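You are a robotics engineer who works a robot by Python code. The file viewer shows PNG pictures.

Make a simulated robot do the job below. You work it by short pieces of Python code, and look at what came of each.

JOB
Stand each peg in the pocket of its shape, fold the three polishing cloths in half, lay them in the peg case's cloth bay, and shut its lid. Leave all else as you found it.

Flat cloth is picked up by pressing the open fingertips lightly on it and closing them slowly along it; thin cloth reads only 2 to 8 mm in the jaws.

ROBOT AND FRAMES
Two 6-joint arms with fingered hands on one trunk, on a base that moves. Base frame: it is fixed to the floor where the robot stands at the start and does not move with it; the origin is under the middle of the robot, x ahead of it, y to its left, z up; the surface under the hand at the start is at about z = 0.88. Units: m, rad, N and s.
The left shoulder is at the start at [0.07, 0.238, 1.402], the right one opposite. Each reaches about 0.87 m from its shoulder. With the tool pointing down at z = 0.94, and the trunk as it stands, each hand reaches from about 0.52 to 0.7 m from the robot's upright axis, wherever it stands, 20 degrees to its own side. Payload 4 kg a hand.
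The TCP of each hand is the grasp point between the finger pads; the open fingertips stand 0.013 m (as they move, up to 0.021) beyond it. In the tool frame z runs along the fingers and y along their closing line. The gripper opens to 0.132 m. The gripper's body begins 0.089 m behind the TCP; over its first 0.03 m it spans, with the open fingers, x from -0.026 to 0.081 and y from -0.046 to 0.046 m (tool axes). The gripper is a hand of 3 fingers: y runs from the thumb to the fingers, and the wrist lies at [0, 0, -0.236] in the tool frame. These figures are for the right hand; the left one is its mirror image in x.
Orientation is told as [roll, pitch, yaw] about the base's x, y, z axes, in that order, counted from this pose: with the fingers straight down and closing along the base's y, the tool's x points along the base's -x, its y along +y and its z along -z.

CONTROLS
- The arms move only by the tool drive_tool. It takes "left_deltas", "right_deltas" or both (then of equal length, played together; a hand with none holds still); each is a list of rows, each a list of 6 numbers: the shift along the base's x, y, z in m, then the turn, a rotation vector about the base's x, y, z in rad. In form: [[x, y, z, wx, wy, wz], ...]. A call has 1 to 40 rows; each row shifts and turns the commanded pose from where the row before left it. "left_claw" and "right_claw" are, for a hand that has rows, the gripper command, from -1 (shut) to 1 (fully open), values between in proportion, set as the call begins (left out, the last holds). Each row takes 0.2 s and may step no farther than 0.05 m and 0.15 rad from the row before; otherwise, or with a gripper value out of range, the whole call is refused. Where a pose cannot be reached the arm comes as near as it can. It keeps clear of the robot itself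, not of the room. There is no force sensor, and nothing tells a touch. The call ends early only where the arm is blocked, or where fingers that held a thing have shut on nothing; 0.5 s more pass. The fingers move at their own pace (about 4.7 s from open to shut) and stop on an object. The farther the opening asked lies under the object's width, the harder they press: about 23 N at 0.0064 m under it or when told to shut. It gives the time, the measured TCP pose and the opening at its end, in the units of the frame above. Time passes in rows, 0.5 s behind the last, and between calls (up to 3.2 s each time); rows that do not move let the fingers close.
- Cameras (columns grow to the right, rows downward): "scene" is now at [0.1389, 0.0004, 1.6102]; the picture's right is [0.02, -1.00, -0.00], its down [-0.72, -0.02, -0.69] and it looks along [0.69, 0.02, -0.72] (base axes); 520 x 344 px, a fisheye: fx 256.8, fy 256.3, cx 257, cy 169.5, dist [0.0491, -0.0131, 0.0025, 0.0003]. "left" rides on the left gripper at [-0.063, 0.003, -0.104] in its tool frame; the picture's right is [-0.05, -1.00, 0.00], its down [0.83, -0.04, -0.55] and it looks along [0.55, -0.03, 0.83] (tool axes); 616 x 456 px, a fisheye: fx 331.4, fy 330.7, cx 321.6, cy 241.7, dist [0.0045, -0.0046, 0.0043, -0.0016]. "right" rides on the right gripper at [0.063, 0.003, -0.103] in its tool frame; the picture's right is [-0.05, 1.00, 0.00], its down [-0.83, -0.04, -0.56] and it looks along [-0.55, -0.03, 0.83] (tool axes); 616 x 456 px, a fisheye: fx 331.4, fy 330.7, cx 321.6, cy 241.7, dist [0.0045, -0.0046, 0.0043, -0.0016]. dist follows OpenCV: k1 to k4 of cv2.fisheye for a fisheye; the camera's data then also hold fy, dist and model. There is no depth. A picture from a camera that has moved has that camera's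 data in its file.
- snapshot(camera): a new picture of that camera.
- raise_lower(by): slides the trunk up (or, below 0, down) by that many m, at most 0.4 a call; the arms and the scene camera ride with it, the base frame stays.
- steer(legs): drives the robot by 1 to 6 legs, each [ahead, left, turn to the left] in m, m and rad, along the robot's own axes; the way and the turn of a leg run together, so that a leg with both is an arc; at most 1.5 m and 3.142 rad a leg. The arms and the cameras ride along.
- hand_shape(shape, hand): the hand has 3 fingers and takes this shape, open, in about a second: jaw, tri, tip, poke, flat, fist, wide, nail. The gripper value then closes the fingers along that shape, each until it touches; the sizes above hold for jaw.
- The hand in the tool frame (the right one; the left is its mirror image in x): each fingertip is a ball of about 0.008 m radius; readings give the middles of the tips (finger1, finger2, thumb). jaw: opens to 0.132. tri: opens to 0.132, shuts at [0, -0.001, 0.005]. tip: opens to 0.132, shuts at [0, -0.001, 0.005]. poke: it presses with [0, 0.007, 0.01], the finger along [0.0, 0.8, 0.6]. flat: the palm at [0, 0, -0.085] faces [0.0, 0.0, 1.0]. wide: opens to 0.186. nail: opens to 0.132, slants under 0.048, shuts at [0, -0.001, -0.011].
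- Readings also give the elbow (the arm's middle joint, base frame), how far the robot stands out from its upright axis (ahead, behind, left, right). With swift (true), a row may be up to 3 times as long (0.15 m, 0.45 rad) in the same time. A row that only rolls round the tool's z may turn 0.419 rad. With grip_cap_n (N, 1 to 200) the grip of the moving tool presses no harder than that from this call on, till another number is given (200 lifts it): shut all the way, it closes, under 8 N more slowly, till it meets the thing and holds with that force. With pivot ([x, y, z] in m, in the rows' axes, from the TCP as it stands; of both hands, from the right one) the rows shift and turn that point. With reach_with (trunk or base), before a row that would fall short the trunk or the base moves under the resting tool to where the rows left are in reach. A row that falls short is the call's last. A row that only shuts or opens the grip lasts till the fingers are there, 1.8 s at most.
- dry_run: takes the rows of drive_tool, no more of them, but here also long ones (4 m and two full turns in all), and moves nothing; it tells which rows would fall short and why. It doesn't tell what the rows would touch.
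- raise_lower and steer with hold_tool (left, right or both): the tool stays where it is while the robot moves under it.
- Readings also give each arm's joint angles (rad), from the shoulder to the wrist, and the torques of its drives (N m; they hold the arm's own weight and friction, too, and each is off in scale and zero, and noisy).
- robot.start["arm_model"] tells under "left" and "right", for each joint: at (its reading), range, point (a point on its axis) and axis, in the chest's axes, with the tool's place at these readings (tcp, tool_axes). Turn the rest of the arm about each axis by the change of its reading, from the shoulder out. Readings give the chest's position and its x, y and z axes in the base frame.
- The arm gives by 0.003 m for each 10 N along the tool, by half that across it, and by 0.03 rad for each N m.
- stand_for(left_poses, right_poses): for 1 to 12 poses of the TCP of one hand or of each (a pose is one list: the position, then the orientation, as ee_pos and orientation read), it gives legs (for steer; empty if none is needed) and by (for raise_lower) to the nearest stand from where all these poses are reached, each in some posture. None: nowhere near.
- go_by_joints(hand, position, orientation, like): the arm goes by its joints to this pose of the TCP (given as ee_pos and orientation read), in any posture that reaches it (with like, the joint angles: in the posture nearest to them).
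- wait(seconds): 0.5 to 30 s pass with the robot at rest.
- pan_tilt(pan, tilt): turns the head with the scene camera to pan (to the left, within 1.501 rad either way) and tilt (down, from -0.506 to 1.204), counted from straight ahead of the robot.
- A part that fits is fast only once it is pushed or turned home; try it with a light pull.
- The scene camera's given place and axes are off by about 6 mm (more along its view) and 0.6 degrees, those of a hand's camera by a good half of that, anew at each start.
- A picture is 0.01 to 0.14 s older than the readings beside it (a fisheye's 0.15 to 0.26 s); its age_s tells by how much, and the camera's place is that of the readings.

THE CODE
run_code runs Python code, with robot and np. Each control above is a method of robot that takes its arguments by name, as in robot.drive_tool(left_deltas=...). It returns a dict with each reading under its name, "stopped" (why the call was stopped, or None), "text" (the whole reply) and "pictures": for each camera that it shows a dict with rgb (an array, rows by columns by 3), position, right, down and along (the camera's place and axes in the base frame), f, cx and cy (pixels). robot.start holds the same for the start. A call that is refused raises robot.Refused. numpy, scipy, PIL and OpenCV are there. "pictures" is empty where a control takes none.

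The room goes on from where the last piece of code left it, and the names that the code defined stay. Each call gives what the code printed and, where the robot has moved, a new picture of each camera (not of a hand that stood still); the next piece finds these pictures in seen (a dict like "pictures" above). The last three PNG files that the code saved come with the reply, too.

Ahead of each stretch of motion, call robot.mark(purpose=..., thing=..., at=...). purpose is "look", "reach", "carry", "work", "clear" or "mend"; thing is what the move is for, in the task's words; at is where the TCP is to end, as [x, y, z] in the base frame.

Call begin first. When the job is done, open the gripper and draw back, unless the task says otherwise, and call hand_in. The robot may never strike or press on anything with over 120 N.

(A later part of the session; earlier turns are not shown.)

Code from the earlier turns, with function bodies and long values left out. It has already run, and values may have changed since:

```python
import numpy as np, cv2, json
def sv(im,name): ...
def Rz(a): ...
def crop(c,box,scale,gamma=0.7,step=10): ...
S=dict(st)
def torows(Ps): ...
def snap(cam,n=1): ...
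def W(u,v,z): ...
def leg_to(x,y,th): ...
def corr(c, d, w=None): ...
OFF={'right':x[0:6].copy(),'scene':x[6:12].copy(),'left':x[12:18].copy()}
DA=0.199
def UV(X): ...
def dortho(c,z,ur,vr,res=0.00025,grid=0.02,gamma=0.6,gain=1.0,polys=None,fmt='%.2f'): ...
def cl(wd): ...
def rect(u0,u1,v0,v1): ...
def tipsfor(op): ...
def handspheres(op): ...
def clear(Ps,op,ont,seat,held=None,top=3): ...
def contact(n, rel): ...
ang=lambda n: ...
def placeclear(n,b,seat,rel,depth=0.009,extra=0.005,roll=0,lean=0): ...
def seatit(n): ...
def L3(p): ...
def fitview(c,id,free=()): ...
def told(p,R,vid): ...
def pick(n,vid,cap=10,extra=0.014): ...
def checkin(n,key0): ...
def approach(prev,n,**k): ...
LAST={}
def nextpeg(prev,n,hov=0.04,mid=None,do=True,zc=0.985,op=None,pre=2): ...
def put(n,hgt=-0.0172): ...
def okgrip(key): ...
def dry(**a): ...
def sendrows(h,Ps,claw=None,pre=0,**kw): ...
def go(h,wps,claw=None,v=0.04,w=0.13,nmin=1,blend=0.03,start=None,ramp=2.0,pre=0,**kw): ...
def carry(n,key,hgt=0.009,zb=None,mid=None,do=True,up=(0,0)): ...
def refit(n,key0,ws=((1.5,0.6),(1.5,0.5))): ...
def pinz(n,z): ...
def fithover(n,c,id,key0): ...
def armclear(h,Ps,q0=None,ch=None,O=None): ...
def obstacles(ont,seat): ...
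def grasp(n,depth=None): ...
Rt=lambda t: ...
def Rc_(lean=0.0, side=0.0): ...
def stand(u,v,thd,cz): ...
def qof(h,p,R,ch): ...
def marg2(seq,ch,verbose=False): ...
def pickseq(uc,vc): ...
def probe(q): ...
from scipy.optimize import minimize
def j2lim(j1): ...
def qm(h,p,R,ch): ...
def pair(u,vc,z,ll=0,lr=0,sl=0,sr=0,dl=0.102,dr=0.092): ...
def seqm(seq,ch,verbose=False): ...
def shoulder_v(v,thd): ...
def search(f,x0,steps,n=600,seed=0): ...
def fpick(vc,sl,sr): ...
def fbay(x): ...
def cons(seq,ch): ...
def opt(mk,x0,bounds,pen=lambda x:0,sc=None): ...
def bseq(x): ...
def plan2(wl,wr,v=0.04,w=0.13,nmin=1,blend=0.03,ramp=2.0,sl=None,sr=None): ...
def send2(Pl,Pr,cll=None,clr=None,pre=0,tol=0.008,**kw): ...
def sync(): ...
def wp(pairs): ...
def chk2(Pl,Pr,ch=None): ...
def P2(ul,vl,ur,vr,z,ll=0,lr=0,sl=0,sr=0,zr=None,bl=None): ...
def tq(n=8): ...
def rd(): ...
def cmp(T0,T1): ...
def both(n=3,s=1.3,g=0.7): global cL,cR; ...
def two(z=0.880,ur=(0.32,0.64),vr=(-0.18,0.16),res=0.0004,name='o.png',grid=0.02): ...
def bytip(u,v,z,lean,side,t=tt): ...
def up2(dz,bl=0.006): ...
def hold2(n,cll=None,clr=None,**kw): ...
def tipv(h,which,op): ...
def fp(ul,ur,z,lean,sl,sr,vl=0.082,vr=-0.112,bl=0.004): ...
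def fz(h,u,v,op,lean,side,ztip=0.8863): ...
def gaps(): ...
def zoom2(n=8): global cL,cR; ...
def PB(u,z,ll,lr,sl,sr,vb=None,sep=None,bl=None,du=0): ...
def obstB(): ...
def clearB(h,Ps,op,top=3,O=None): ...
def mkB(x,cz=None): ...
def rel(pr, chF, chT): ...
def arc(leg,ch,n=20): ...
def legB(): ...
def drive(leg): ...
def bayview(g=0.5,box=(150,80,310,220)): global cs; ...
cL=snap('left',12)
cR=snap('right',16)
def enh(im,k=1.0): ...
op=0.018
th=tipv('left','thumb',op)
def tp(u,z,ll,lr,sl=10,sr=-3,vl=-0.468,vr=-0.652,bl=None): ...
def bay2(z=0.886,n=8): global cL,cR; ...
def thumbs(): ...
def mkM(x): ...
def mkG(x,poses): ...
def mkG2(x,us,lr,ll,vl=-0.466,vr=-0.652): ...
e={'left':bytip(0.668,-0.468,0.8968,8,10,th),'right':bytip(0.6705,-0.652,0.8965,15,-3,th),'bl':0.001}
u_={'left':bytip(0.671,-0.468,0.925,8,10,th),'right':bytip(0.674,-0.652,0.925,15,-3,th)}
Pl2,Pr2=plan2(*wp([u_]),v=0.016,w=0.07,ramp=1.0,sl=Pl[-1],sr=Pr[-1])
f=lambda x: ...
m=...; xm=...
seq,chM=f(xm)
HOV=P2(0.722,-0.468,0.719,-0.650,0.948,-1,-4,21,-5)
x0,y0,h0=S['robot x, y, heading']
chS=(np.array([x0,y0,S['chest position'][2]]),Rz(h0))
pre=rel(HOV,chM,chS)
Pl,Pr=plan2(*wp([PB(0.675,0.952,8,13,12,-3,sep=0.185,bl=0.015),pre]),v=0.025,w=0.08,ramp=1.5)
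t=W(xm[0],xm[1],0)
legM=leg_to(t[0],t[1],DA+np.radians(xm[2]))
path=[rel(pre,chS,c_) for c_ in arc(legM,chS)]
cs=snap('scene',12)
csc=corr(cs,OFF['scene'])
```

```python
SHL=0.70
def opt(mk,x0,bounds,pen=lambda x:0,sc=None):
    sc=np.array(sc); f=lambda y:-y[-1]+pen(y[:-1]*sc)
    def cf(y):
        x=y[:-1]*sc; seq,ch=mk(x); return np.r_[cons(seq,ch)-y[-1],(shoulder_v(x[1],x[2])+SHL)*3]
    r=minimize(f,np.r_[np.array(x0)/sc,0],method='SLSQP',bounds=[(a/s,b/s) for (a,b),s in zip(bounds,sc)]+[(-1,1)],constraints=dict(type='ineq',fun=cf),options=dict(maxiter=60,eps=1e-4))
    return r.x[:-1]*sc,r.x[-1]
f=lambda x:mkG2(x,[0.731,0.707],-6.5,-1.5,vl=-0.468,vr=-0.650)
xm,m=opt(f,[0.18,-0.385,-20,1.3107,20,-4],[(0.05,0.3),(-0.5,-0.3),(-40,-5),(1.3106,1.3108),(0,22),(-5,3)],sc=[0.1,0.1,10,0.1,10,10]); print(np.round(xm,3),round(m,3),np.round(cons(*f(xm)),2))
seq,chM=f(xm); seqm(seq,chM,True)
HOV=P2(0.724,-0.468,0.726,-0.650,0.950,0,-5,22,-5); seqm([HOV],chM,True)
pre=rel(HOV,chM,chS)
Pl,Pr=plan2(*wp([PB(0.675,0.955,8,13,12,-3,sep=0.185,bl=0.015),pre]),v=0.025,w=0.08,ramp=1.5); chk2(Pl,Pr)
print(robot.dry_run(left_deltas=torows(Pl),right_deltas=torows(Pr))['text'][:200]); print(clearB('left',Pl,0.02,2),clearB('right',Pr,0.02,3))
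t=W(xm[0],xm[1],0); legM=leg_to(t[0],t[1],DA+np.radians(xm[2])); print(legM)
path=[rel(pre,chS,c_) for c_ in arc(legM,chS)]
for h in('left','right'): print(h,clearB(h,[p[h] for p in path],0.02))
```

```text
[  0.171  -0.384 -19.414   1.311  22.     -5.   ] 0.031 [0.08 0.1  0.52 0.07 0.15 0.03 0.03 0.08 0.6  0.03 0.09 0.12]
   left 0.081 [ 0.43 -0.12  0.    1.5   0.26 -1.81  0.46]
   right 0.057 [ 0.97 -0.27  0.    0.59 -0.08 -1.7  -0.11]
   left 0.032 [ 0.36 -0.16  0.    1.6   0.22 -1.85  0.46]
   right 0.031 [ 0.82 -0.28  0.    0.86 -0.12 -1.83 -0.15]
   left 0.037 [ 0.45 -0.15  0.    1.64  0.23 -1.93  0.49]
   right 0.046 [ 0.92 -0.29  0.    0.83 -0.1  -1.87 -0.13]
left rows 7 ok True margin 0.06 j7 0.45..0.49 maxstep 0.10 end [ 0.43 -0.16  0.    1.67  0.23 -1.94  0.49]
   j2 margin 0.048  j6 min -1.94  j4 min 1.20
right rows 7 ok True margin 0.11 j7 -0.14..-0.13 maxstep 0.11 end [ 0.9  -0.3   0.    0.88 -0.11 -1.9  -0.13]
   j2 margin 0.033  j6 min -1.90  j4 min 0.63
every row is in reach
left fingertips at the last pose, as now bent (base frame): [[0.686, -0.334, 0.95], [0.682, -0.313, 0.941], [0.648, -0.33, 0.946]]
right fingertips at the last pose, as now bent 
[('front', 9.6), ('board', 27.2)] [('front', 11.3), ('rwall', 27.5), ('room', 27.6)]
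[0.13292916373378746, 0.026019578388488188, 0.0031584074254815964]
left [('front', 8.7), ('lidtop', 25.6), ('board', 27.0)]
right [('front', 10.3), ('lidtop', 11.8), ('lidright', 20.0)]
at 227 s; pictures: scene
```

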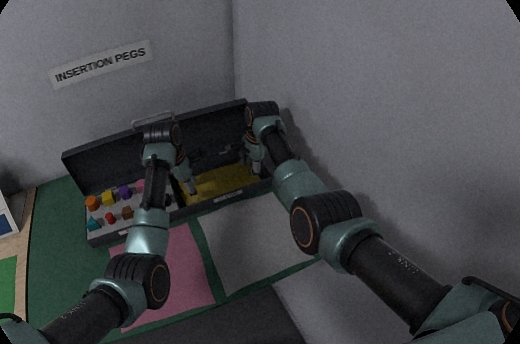

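```python
HOV=P2(0.722,-0.468,0.722,-0.650,0.951,0,-5,22,-5); pre=rel(HOV,chM,chS)
robot.mark(purpose='mend',thing='yellow polishing cloth: take its top edge to refold it evenly',at=[float(x) for x in W(0.73,-0.65,0.9)])
Pl,Pr=plan2(*wp([PB(0.675,0.956,8,13,12,-3,sep=0.185,bl=0.015),pre]),v=0.025,w=0.08,ramp=1.5)
send2(Pl,Pr,cl(0.021),cl(0.021))
drive([legM]); bay2()
```

```text
rows 7 stopped None t 229.2
  left uvz [ 0.5866 -0.4501  0.9508] err mm [-1.2 -0.3 -0.2] rot [0.09 0.13 0.01] open 0.0208 q [ 0.42 -0.16  0.    1.7   0.22 -1.96  0.49]
  right uvz [ 0.5873 -0.632   0.9517] err mm [ 0.1 -0.1  0.7] rot [-0.15 -0.22 -0.13] open 0.0201 q [ 0.86 -0.3   0.    0.96 -0.13 -1.93 -0.14]
stopped None t 231.2 stand [ 0.1705 -0.3847  0.    ] theta -19.48
  left [ 0.7198 -0.4702  0.9509] 0.0208 [ -0.2 -21.9 -78.6]
  right [ 0.7204 -0.6519  0.9514] 0.0201 [ -5.    5.  -78.8]
at 231 s; pictures: scene, right, left, o.png
```

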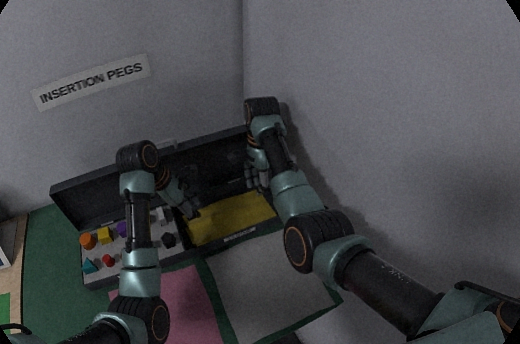

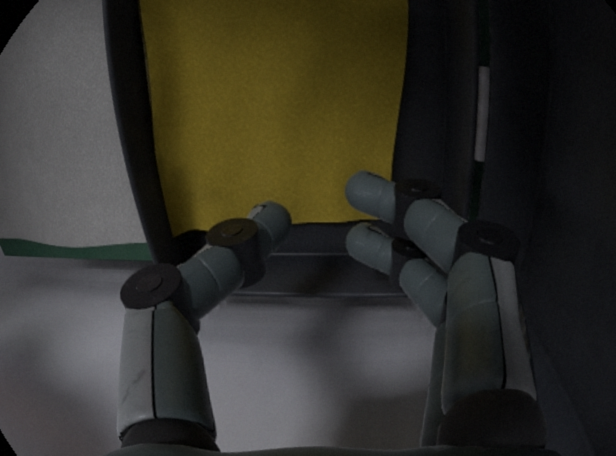

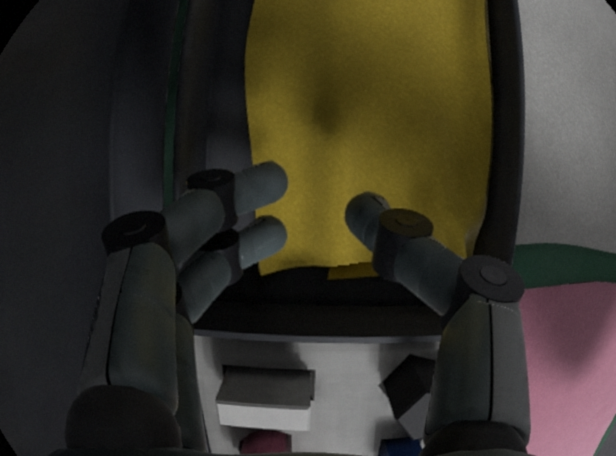

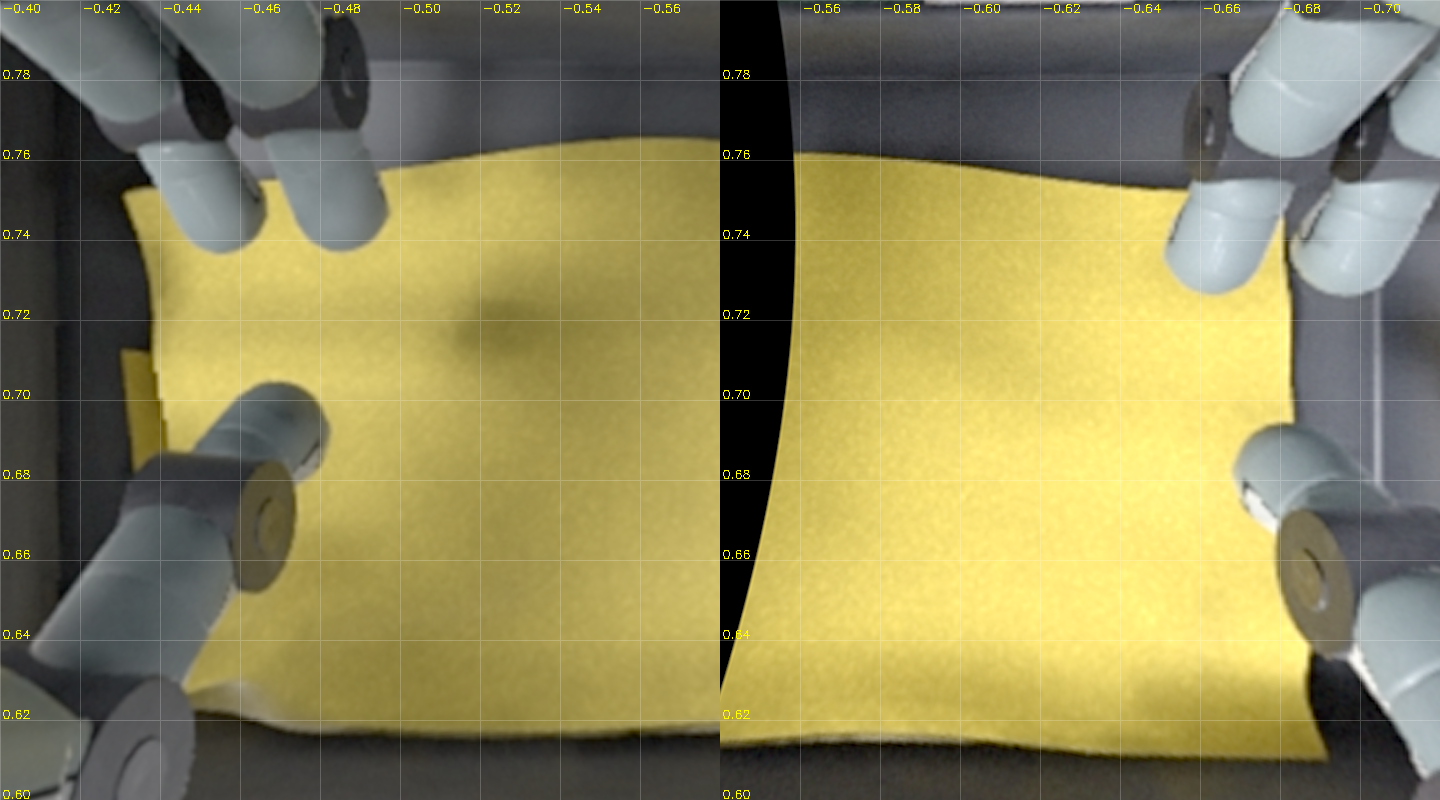

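```python
op=0.021; fl,fr=tipv('left','outer',op),tipv('right','outer',op)
def fp(ul,ur,z,bl=None,ll=-1.5,lr=-6.5):
    d={'left':bytip(ul,-0.454,z,ll,22,fl),'right':bytip(ur,-0.661,z,lr,-5,fr)}
    if bl is not None: d['bl']=bl
    return d
Pl,Pr=plan2(*wp([fp(0.7435,0.7435,0.91,0.008),fp(0.7435,0.7435,0.8925)]),v=0.014,w=0.07,ramp=2); chk2(Pl,Pr)
print(clearB('left',Pl,op,3),clearB('right',Pr,op,3))
send2(Pl,Pr); thumbs(); bay2()
```

```text
left rows 6 ok True margin 0.05 j7 0.46..0.49 maxstep 0.03 end [ 0.4  -0.12  0.    1.57  0.27 -1.84  0.46]
   j2 margin 0.040  j6 min -1.95  j4 min 1.57
right rows 6 ok True margin 0.09 j7 -0.13..-0.12 maxstep 0.07 end [ 0.92 -0.28  0.    0.68 -0.09 -1.74 -0.12]
   j2 margin 0.027  j6 min -1.91  j4 min 0.68
[('floor', 3.1), ('back', 8.8), ('board', 17.8)] [('floor', 3.1), ('back', 6.0), ('lidtop', 8.6)]
rows 6 stopped None t 232.9
  left uvz [ 0.7261 -0.4634  0.9068] err mm [ 1.  -0.4  4.4] rot [-0.01 -0.82 -0.09] open 0.0215 q [ 0.39 -0.12  0.    1.59  0.27 -1.84  0.46]
  right uvz [ 0.7269 -0.6499  0.9038] err mm [ 1.1 -0.2  2.9] rot [-0.1  -0.45 -0.16] open 0.0205 q [ 0.91 -0.29  0.    0.71 -0.1  -1.76 -0.12]
left tips uvz [[0.7441, -0.4766, 0.9065], [0.7443, -0.454, 0.8984], [0.7058, -0.4638, 0.9031]]
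right tips uvz [[0.7444, -0.6372, 0.897], [0.7435, -0.6613, 0.8974], [0.7071, -0.6497, 0.9018]]
at 233 s; pictures: scene, right, left, o.png
```

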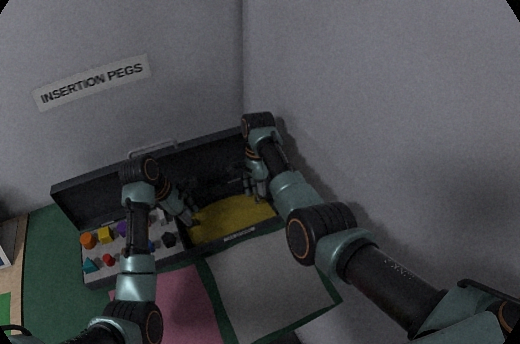

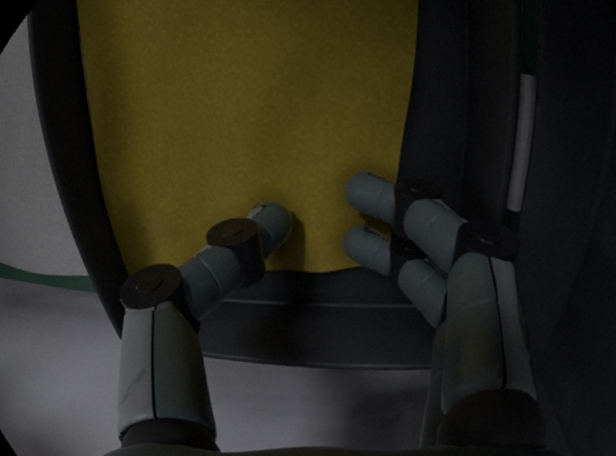

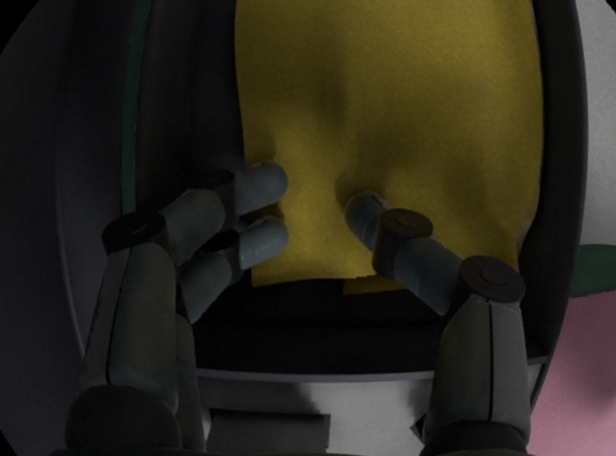

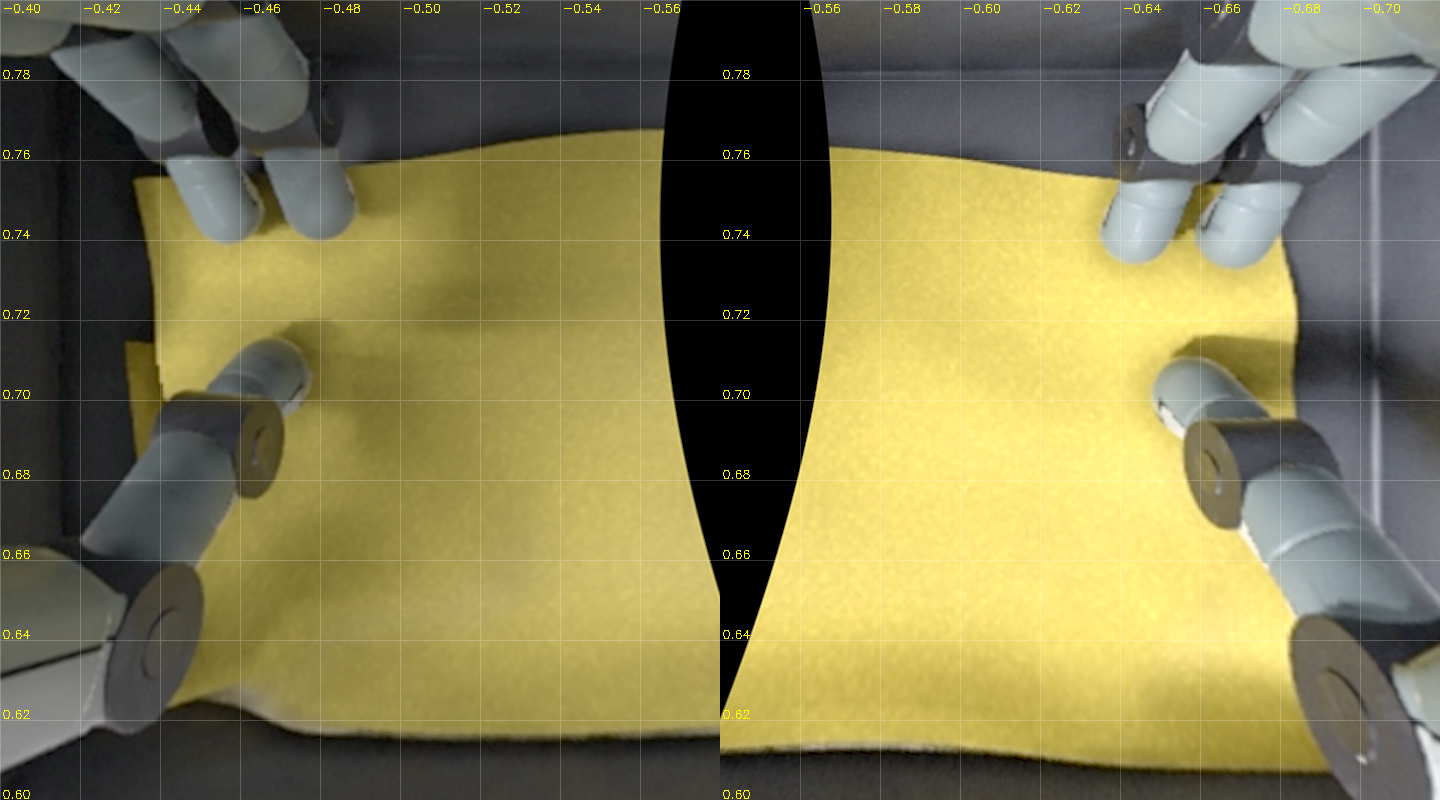

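```python
def fp2(u,zl,zr,ll,lr,bl=None):
    d={'left':bytip(u,-0.454,zl,ll,22,fl),'right':bytip(u,-0.661,zr,lr,-5,fr)}
    if bl is not None: d['bl']=bl
    return d
Pl,Pr=plan2(*wp([fp2(0.722,0.8942,0.8932,-0.5,-5.5)]),v=0.005,w=0.07,ramp=1.0); chk2(Pl,Pr)
send2(Pl,Pr); thumbs(); bay2(0.888); both(4,1.3,0.45)
```

```text
left rows 6 ok True margin 0.16 j7 0.46..0.46 maxstep 0.02 end [ 0.33 -0.15  0.    1.66  0.22 -1.85  0.46]
   j2 margin 0.034  j6 min -1.85  j4 min 1.56
right rows 6 ok True margin 0.11 j7 -0.15..-0.12 maxstep 0.06 end [ 0.79 -0.29  0.    0.92 -0.13 -1.83 -0.15]
   j2 margin 0.013  j6 min -1.83  j4 min 0.65
rows 6 stopped None t 234.6
  left uvz [ 0.7054 -0.4628  0.9071] err mm [1.9 0.3 3.3] rot [ 0.07 -0.35  0.02] open 0.0205 q [ 0.32 -0.15  0.    1.69  0.22 -1.86  0.46]
  right uvz [ 0.7056 -0.6496  0.905 ] err mm [1.5 0.  3.7] rot [ 0.18 -0.37 -0.05] open 0.0205 q [ 0.78 -0.3   0.    0.96 -0.14 -1.85 -0.16]
left tips uvz [[0.7235, -0.4758, 0.9069], [0.7223, -0.4526, 0.8977], [0.6851, -0.4634, 0.9032]]
right tips uvz [[0.7232, -0.6369, 0.8985], [0.724, -0.661, 0.8972], [0.6859, -0.6494, 0.9026]]
at 235 s; pictures: scene, right, left, o.png, h.png
```

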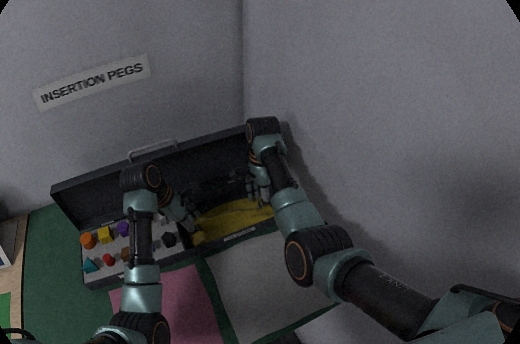

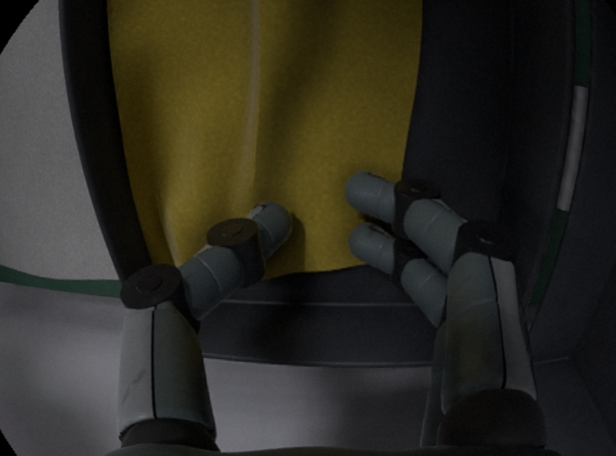

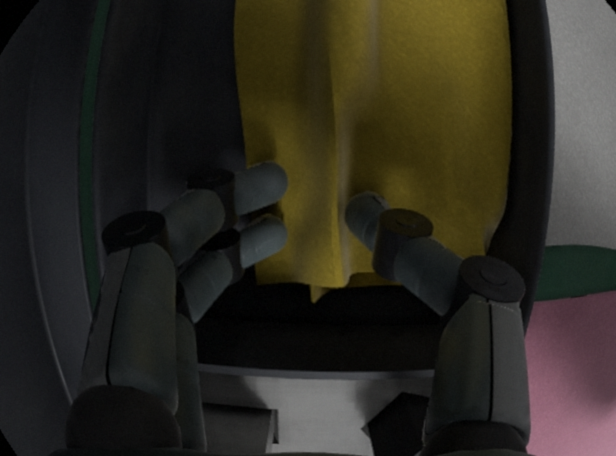

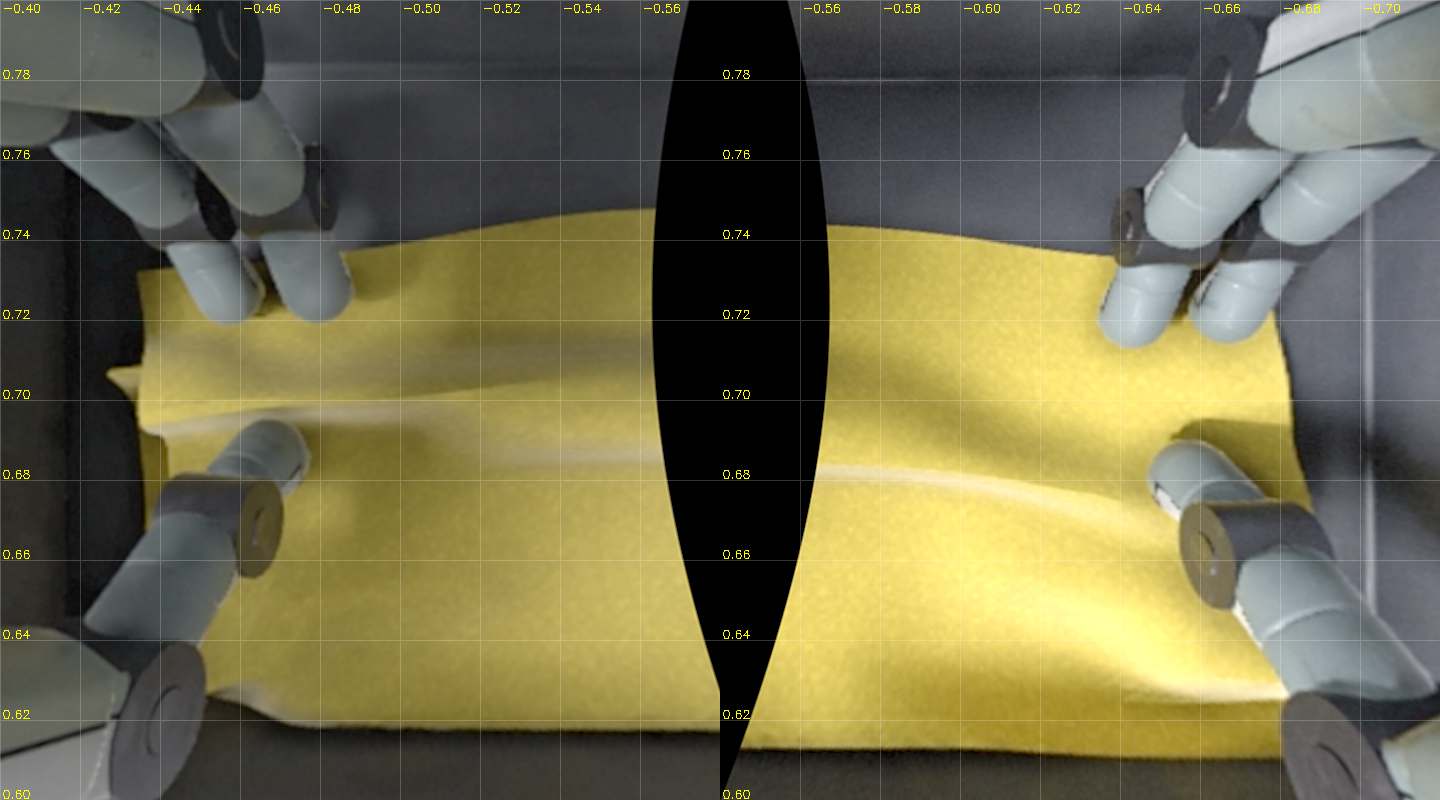

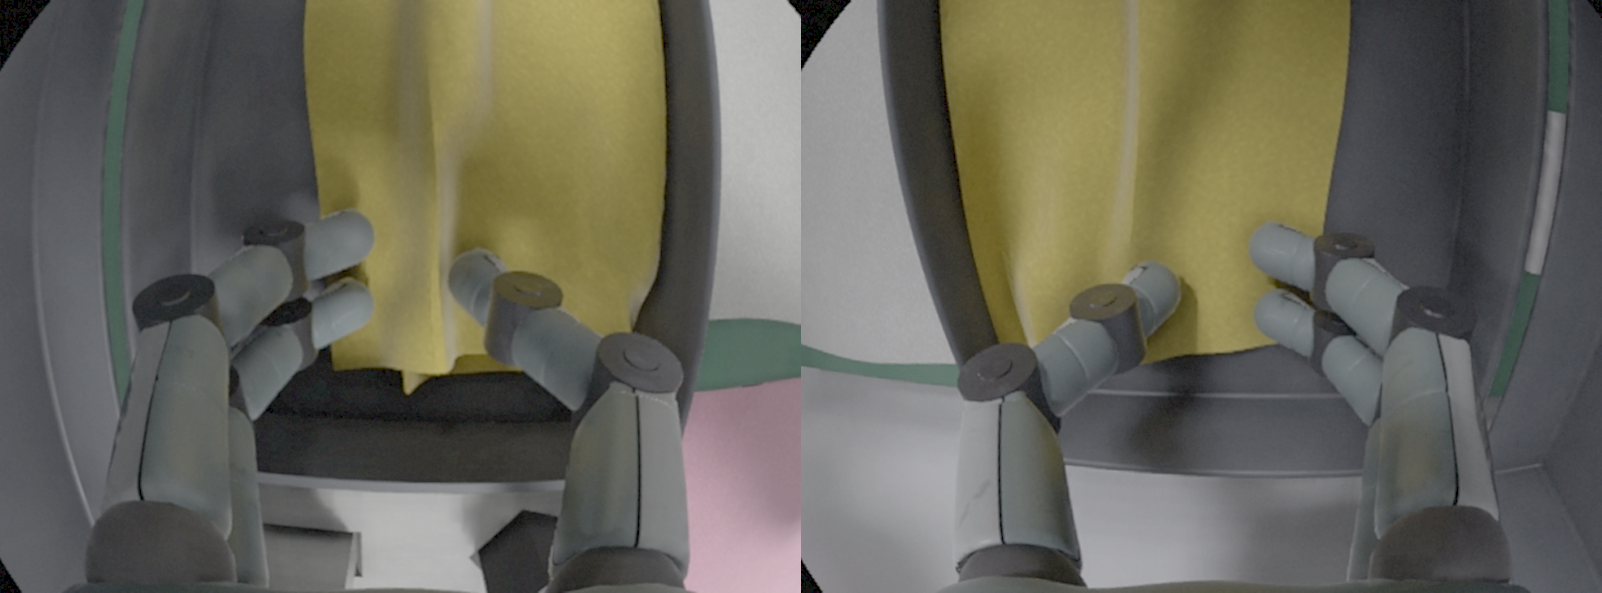

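```python
def fp3(u,zl,zr,ll,lr,sr=-5,bl=None):
    d={'left':bytip(u,-0.454,zl,ll,22,fl),'right':bytip(u,-0.661,zr,lr,sr,fr)}
    if bl is not None: d['bl']=bl
    return d
Pl,Pr=plan2(*wp([fp3(0.746,0.8945,0.8937,-0.5,-5.5)]),v=0.006,w=0.07,ramp=1.0); chk2(Pl,Pr)
print(clearB('left',Pl,op,3),clearB('right',Pr,op,3))
send2(Pl,Pr); thumbs(); bay2(0.888); both(4,1.3,0.45)
```

```text
left rows 5 ok True margin 0.15 j7 0.46..0.46 maxstep 0.02 end [ 0.4  -0.12  0.    1.57  0.26 -1.82  0.46]
   j2 margin 0.032  j6 min -1.85  j4 min 1.57
right rows 5 ok True margin 0.11 j7 -0.15..-0.12 maxstep 0.06 end [ 0.92 -0.28  0.    0.69 -0.09 -1.73 -0.12]
   j2 margin 0.012  j6 min -1.83  j4 min 0.69
[('floor', 4.8), ('back', 8.1), ('board', 18.5)] [('floor', 3.8), ('back', 5.2), ('lidtop', 10.8)]
rows 5 stopped None t 236.3
  left uvz [ 0.7273 -0.4627  0.9072] err mm [-0.3  0.4  3.1] rot [ 0.09 -0.45  0.06] open 0.0215 q [ 0.39 -0.12  0.    1.6   0.26 -1.83  0.46]
  right uvz [ 0.7276 -0.6496  0.9044] err mm [-0.4  0.1  2.6] rot [-0.04 -0.18 -0.03] open 0.0205 q [ 0.9  -0.29  0.    0.74 -0.1  -1.75 -0.12]
left tips uvz [[0.7454, -0.4757, 0.9071], [0.7458, -0.4533, 0.898], [0.707, -0.4633, 0.9032]]
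right tips uvz [[0.7452, -0.6369, 0.8978], [0.7454, -0.6614, 0.8965], [0.708, -0.6494, 0.9021]]
at 236 s; pictures: scene, right, left, o.png, h.png
```

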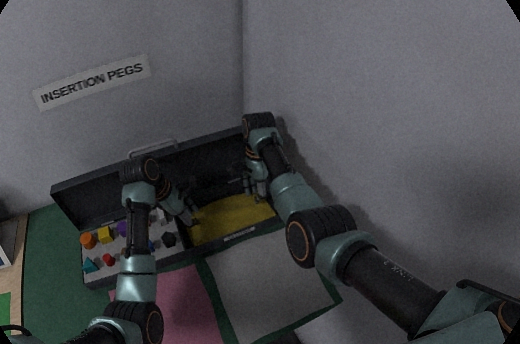

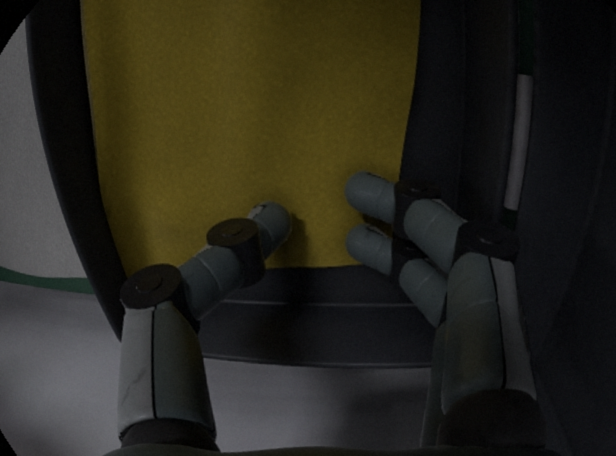

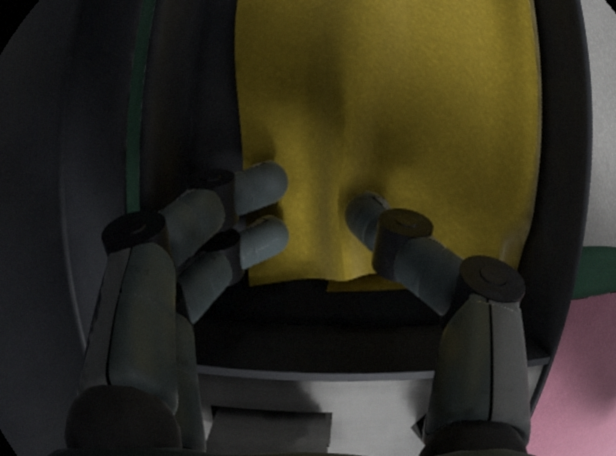

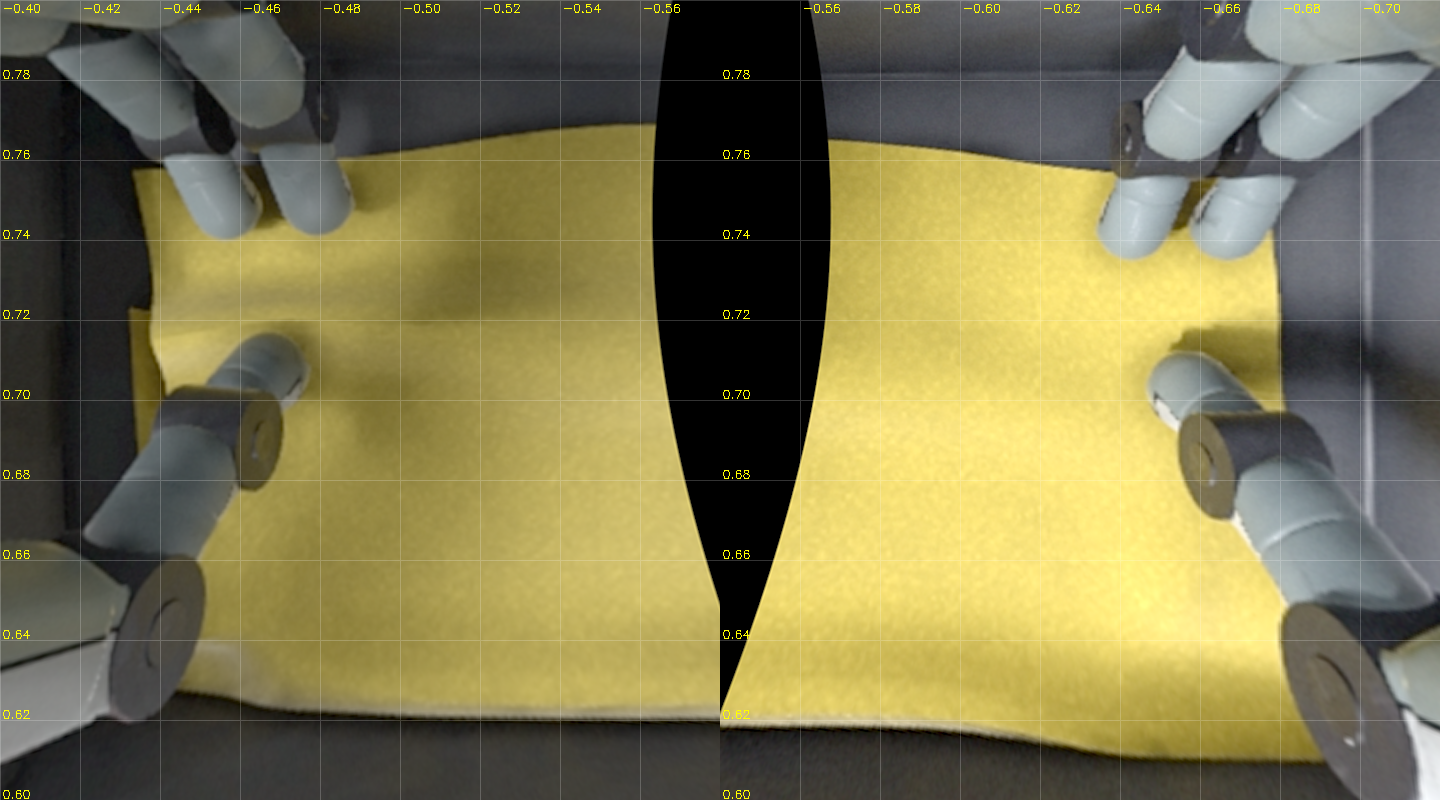

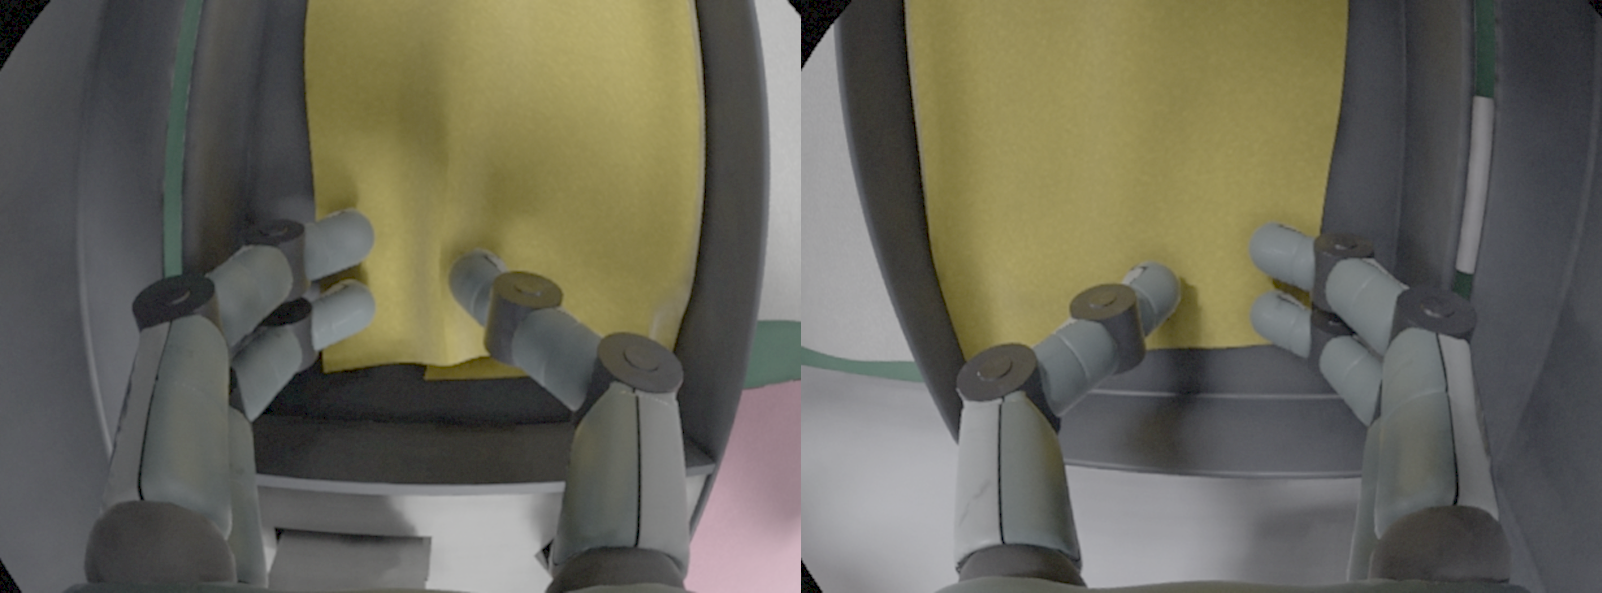

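```python
Ls=[bytip(0.7462,-0.454,0.903,1,22,fl),bytip(0.7515,-0.454,0.903,3,22,fl),bytip(0.7518,-0.454,0.898,3.2,22,fl),bytip(0.7518,-0.454,0.8948,3.2,22,fl)]
Rs=[bytip(0.746,-0.661,0.8937,-5.5+3.6*(i+1)/4,-5-1.0*(i+1)/4,fr) for i in range(4)]
Pl=[LAST['left']]+Ls; Pr=[LAST['right']]+Rs; chk2(Pl,Pr); print(clearB('left',Pl,op,2),clearB('right',Pr,op,3))
send2(Pl,Pr); thumbs(); bay2(0.888)
```

```text
left rows 4 ok True margin 0.18 j7 0.45..0.46 maxstep 0.04 end [ 0.37 -0.13  0.    1.6   0.21 -1.77  0.45]
   j2 margin 0.058  j6 min -1.83  j4 min 1.57
right rows 4 ok True margin 0.12 j7 -0.14..-0.12 maxstep 0.05 end [ 0.84 -0.28  0.    0.83 -0.09 -1.74 -0.14]
   j2 margin 0.037  j6 min -1.74  j4 min 0.67
[('back', 5.1), ('floor', 5.1)] [('floor', 4.3), ('back', 5.2), ('lidtop', 10.8)]
rows 4 stopped None t 237.6
  left uvz [ 0.7335 -0.4636  0.9062] err mm [ 0.5 -0.   3. ] rot [ 0.05 -0.27 -0.07] open 0.0211 q [ 0.36 -0.13  0.    1.63  0.21 -1.78  0.45]
  right uvz [ 0.7282 -0.6502  0.9043] err mm [ 0.5 -0.5  3.5] rot [-0.15 -0.33 -0.16] open 0.0201 q [ 0.82 -0.29  0.    0.88 -0.1  -1.76 -0.14]
left tips uvz [[0.7519, -0.4762, 0.9071], [0.7523, -0.4538, 0.898], [0.7135, -0.4646, 0.9011]]
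right tips uvz [[0.7463, -0.6375, 0.899], [0.7467, -0.6623, 0.8966], [0.7087, -0.6498, 0.9008]]
at 238 s; pictures: scene, right, left, o.png
```

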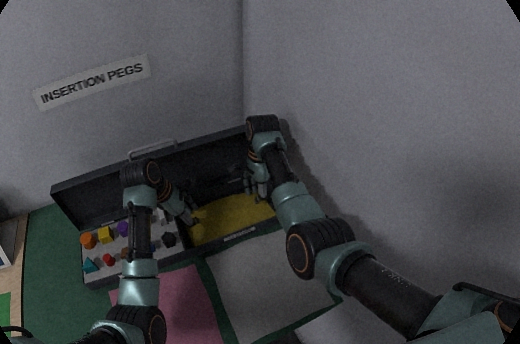

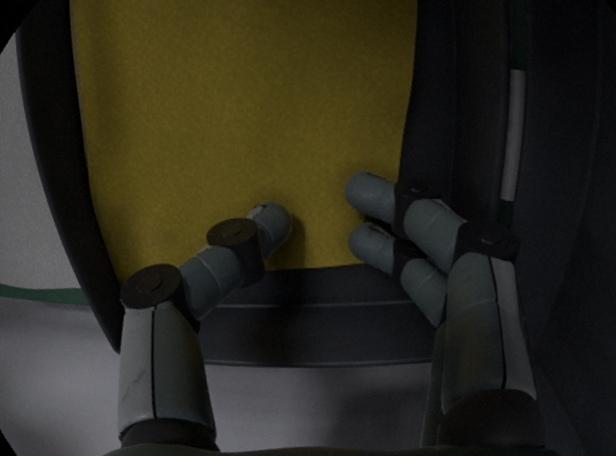

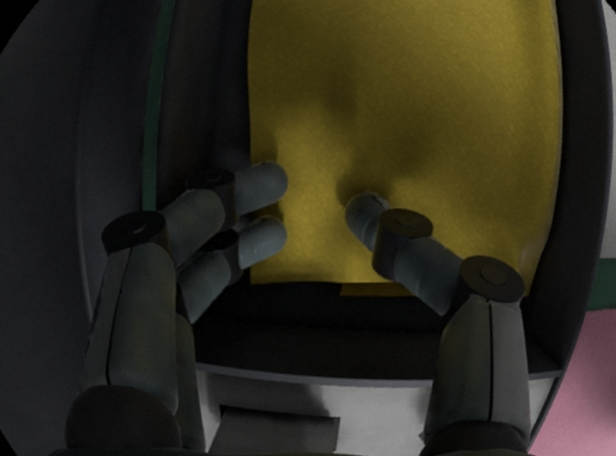

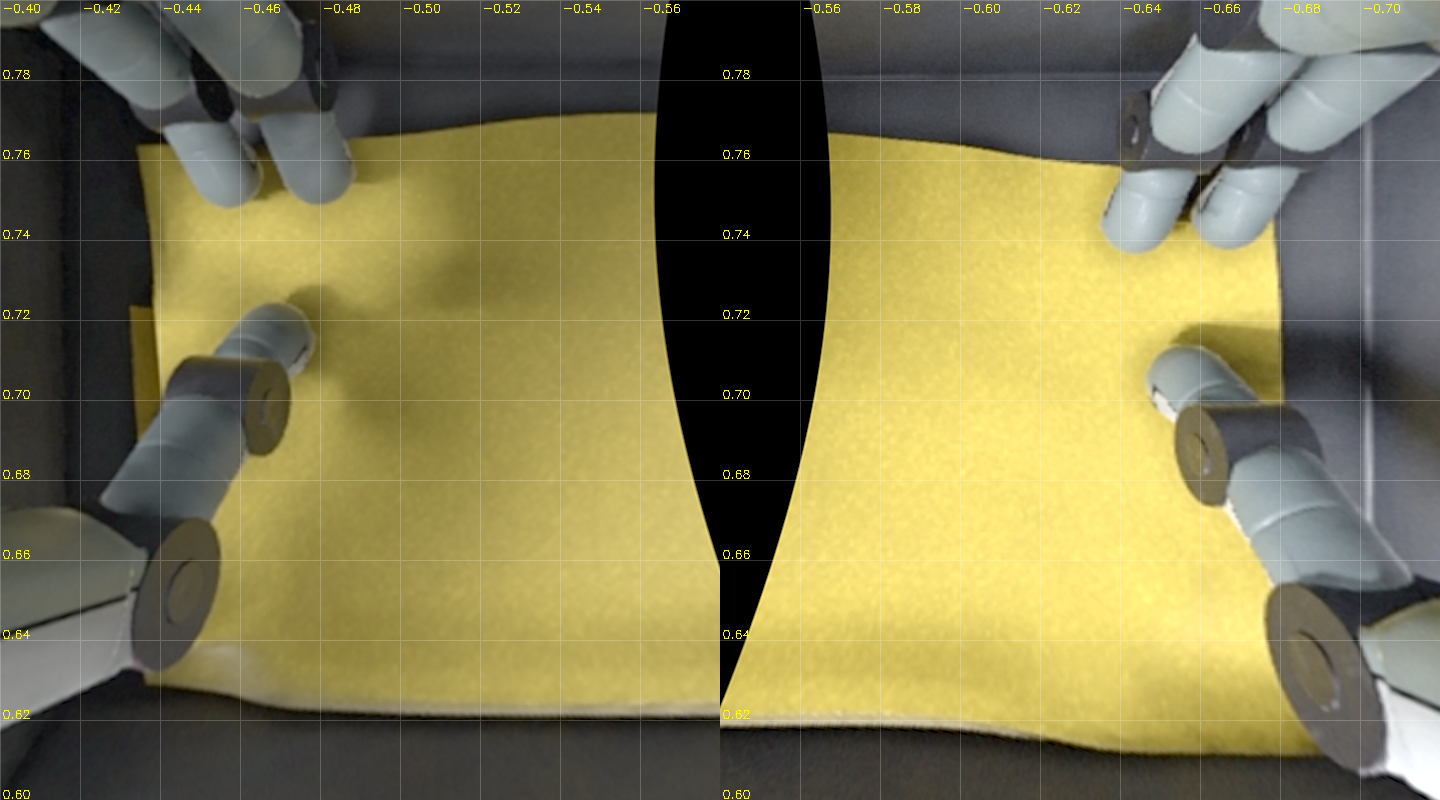

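```python
eR=bytip(0.7465,-0.661,0.8937,-0.3,-6,fr); eL=bytip(0.7518,-0.454,0.8950,3.6,22,fl)
send2([LAST['left']]+[eL]*3,[LAST['right']]+[eR]*3,-1,-1,grip_cap_n=8)
thumbs(); gaps(); bay2(0.888)
a=crop(cL,(220,130,420,320),4,0.45,20); b=crop(cR,(220,130,420,320),4,0.4,20); sv(np.hstack([a,b]),'z.png')
```

```text
rows 3 stopped None t 238.6
  left uvz [ 0.7347 -0.4632  0.9064] err mm [1.7 0.4 3.1] rot [-0.02 -0.5  -0.1 ] open 0.0 q [ 0.36 -0.13  0.    1.64  0.21 -1.78  0.45]
  right uvz [ 0.7289 -0.6495  0.9039] err mm [0.9 0.1 3.6] rot [-0.31 -0.13  0.1 ] open 0.0 q [ 0.79 -0.29  0.    0.93 -0.11 -1.76 -0.15]
left tips uvz [[0.7425, -0.4762, 0.9064], [0.7482, -0.4543, 0.8979], [0.7292, -0.4654, 0.9011]]
right tips uvz [[0.7342, -0.6376, 0.8995], [0.738, -0.6606, 0.8972], [0.719, -0.6485, 0.8987]]
left gaps mm [1.9 6.3] open 0.0
right gaps mm [2.8 6.6] open 0.0
at 239 s; pictures: scene, right, left, o.png, z.png
```

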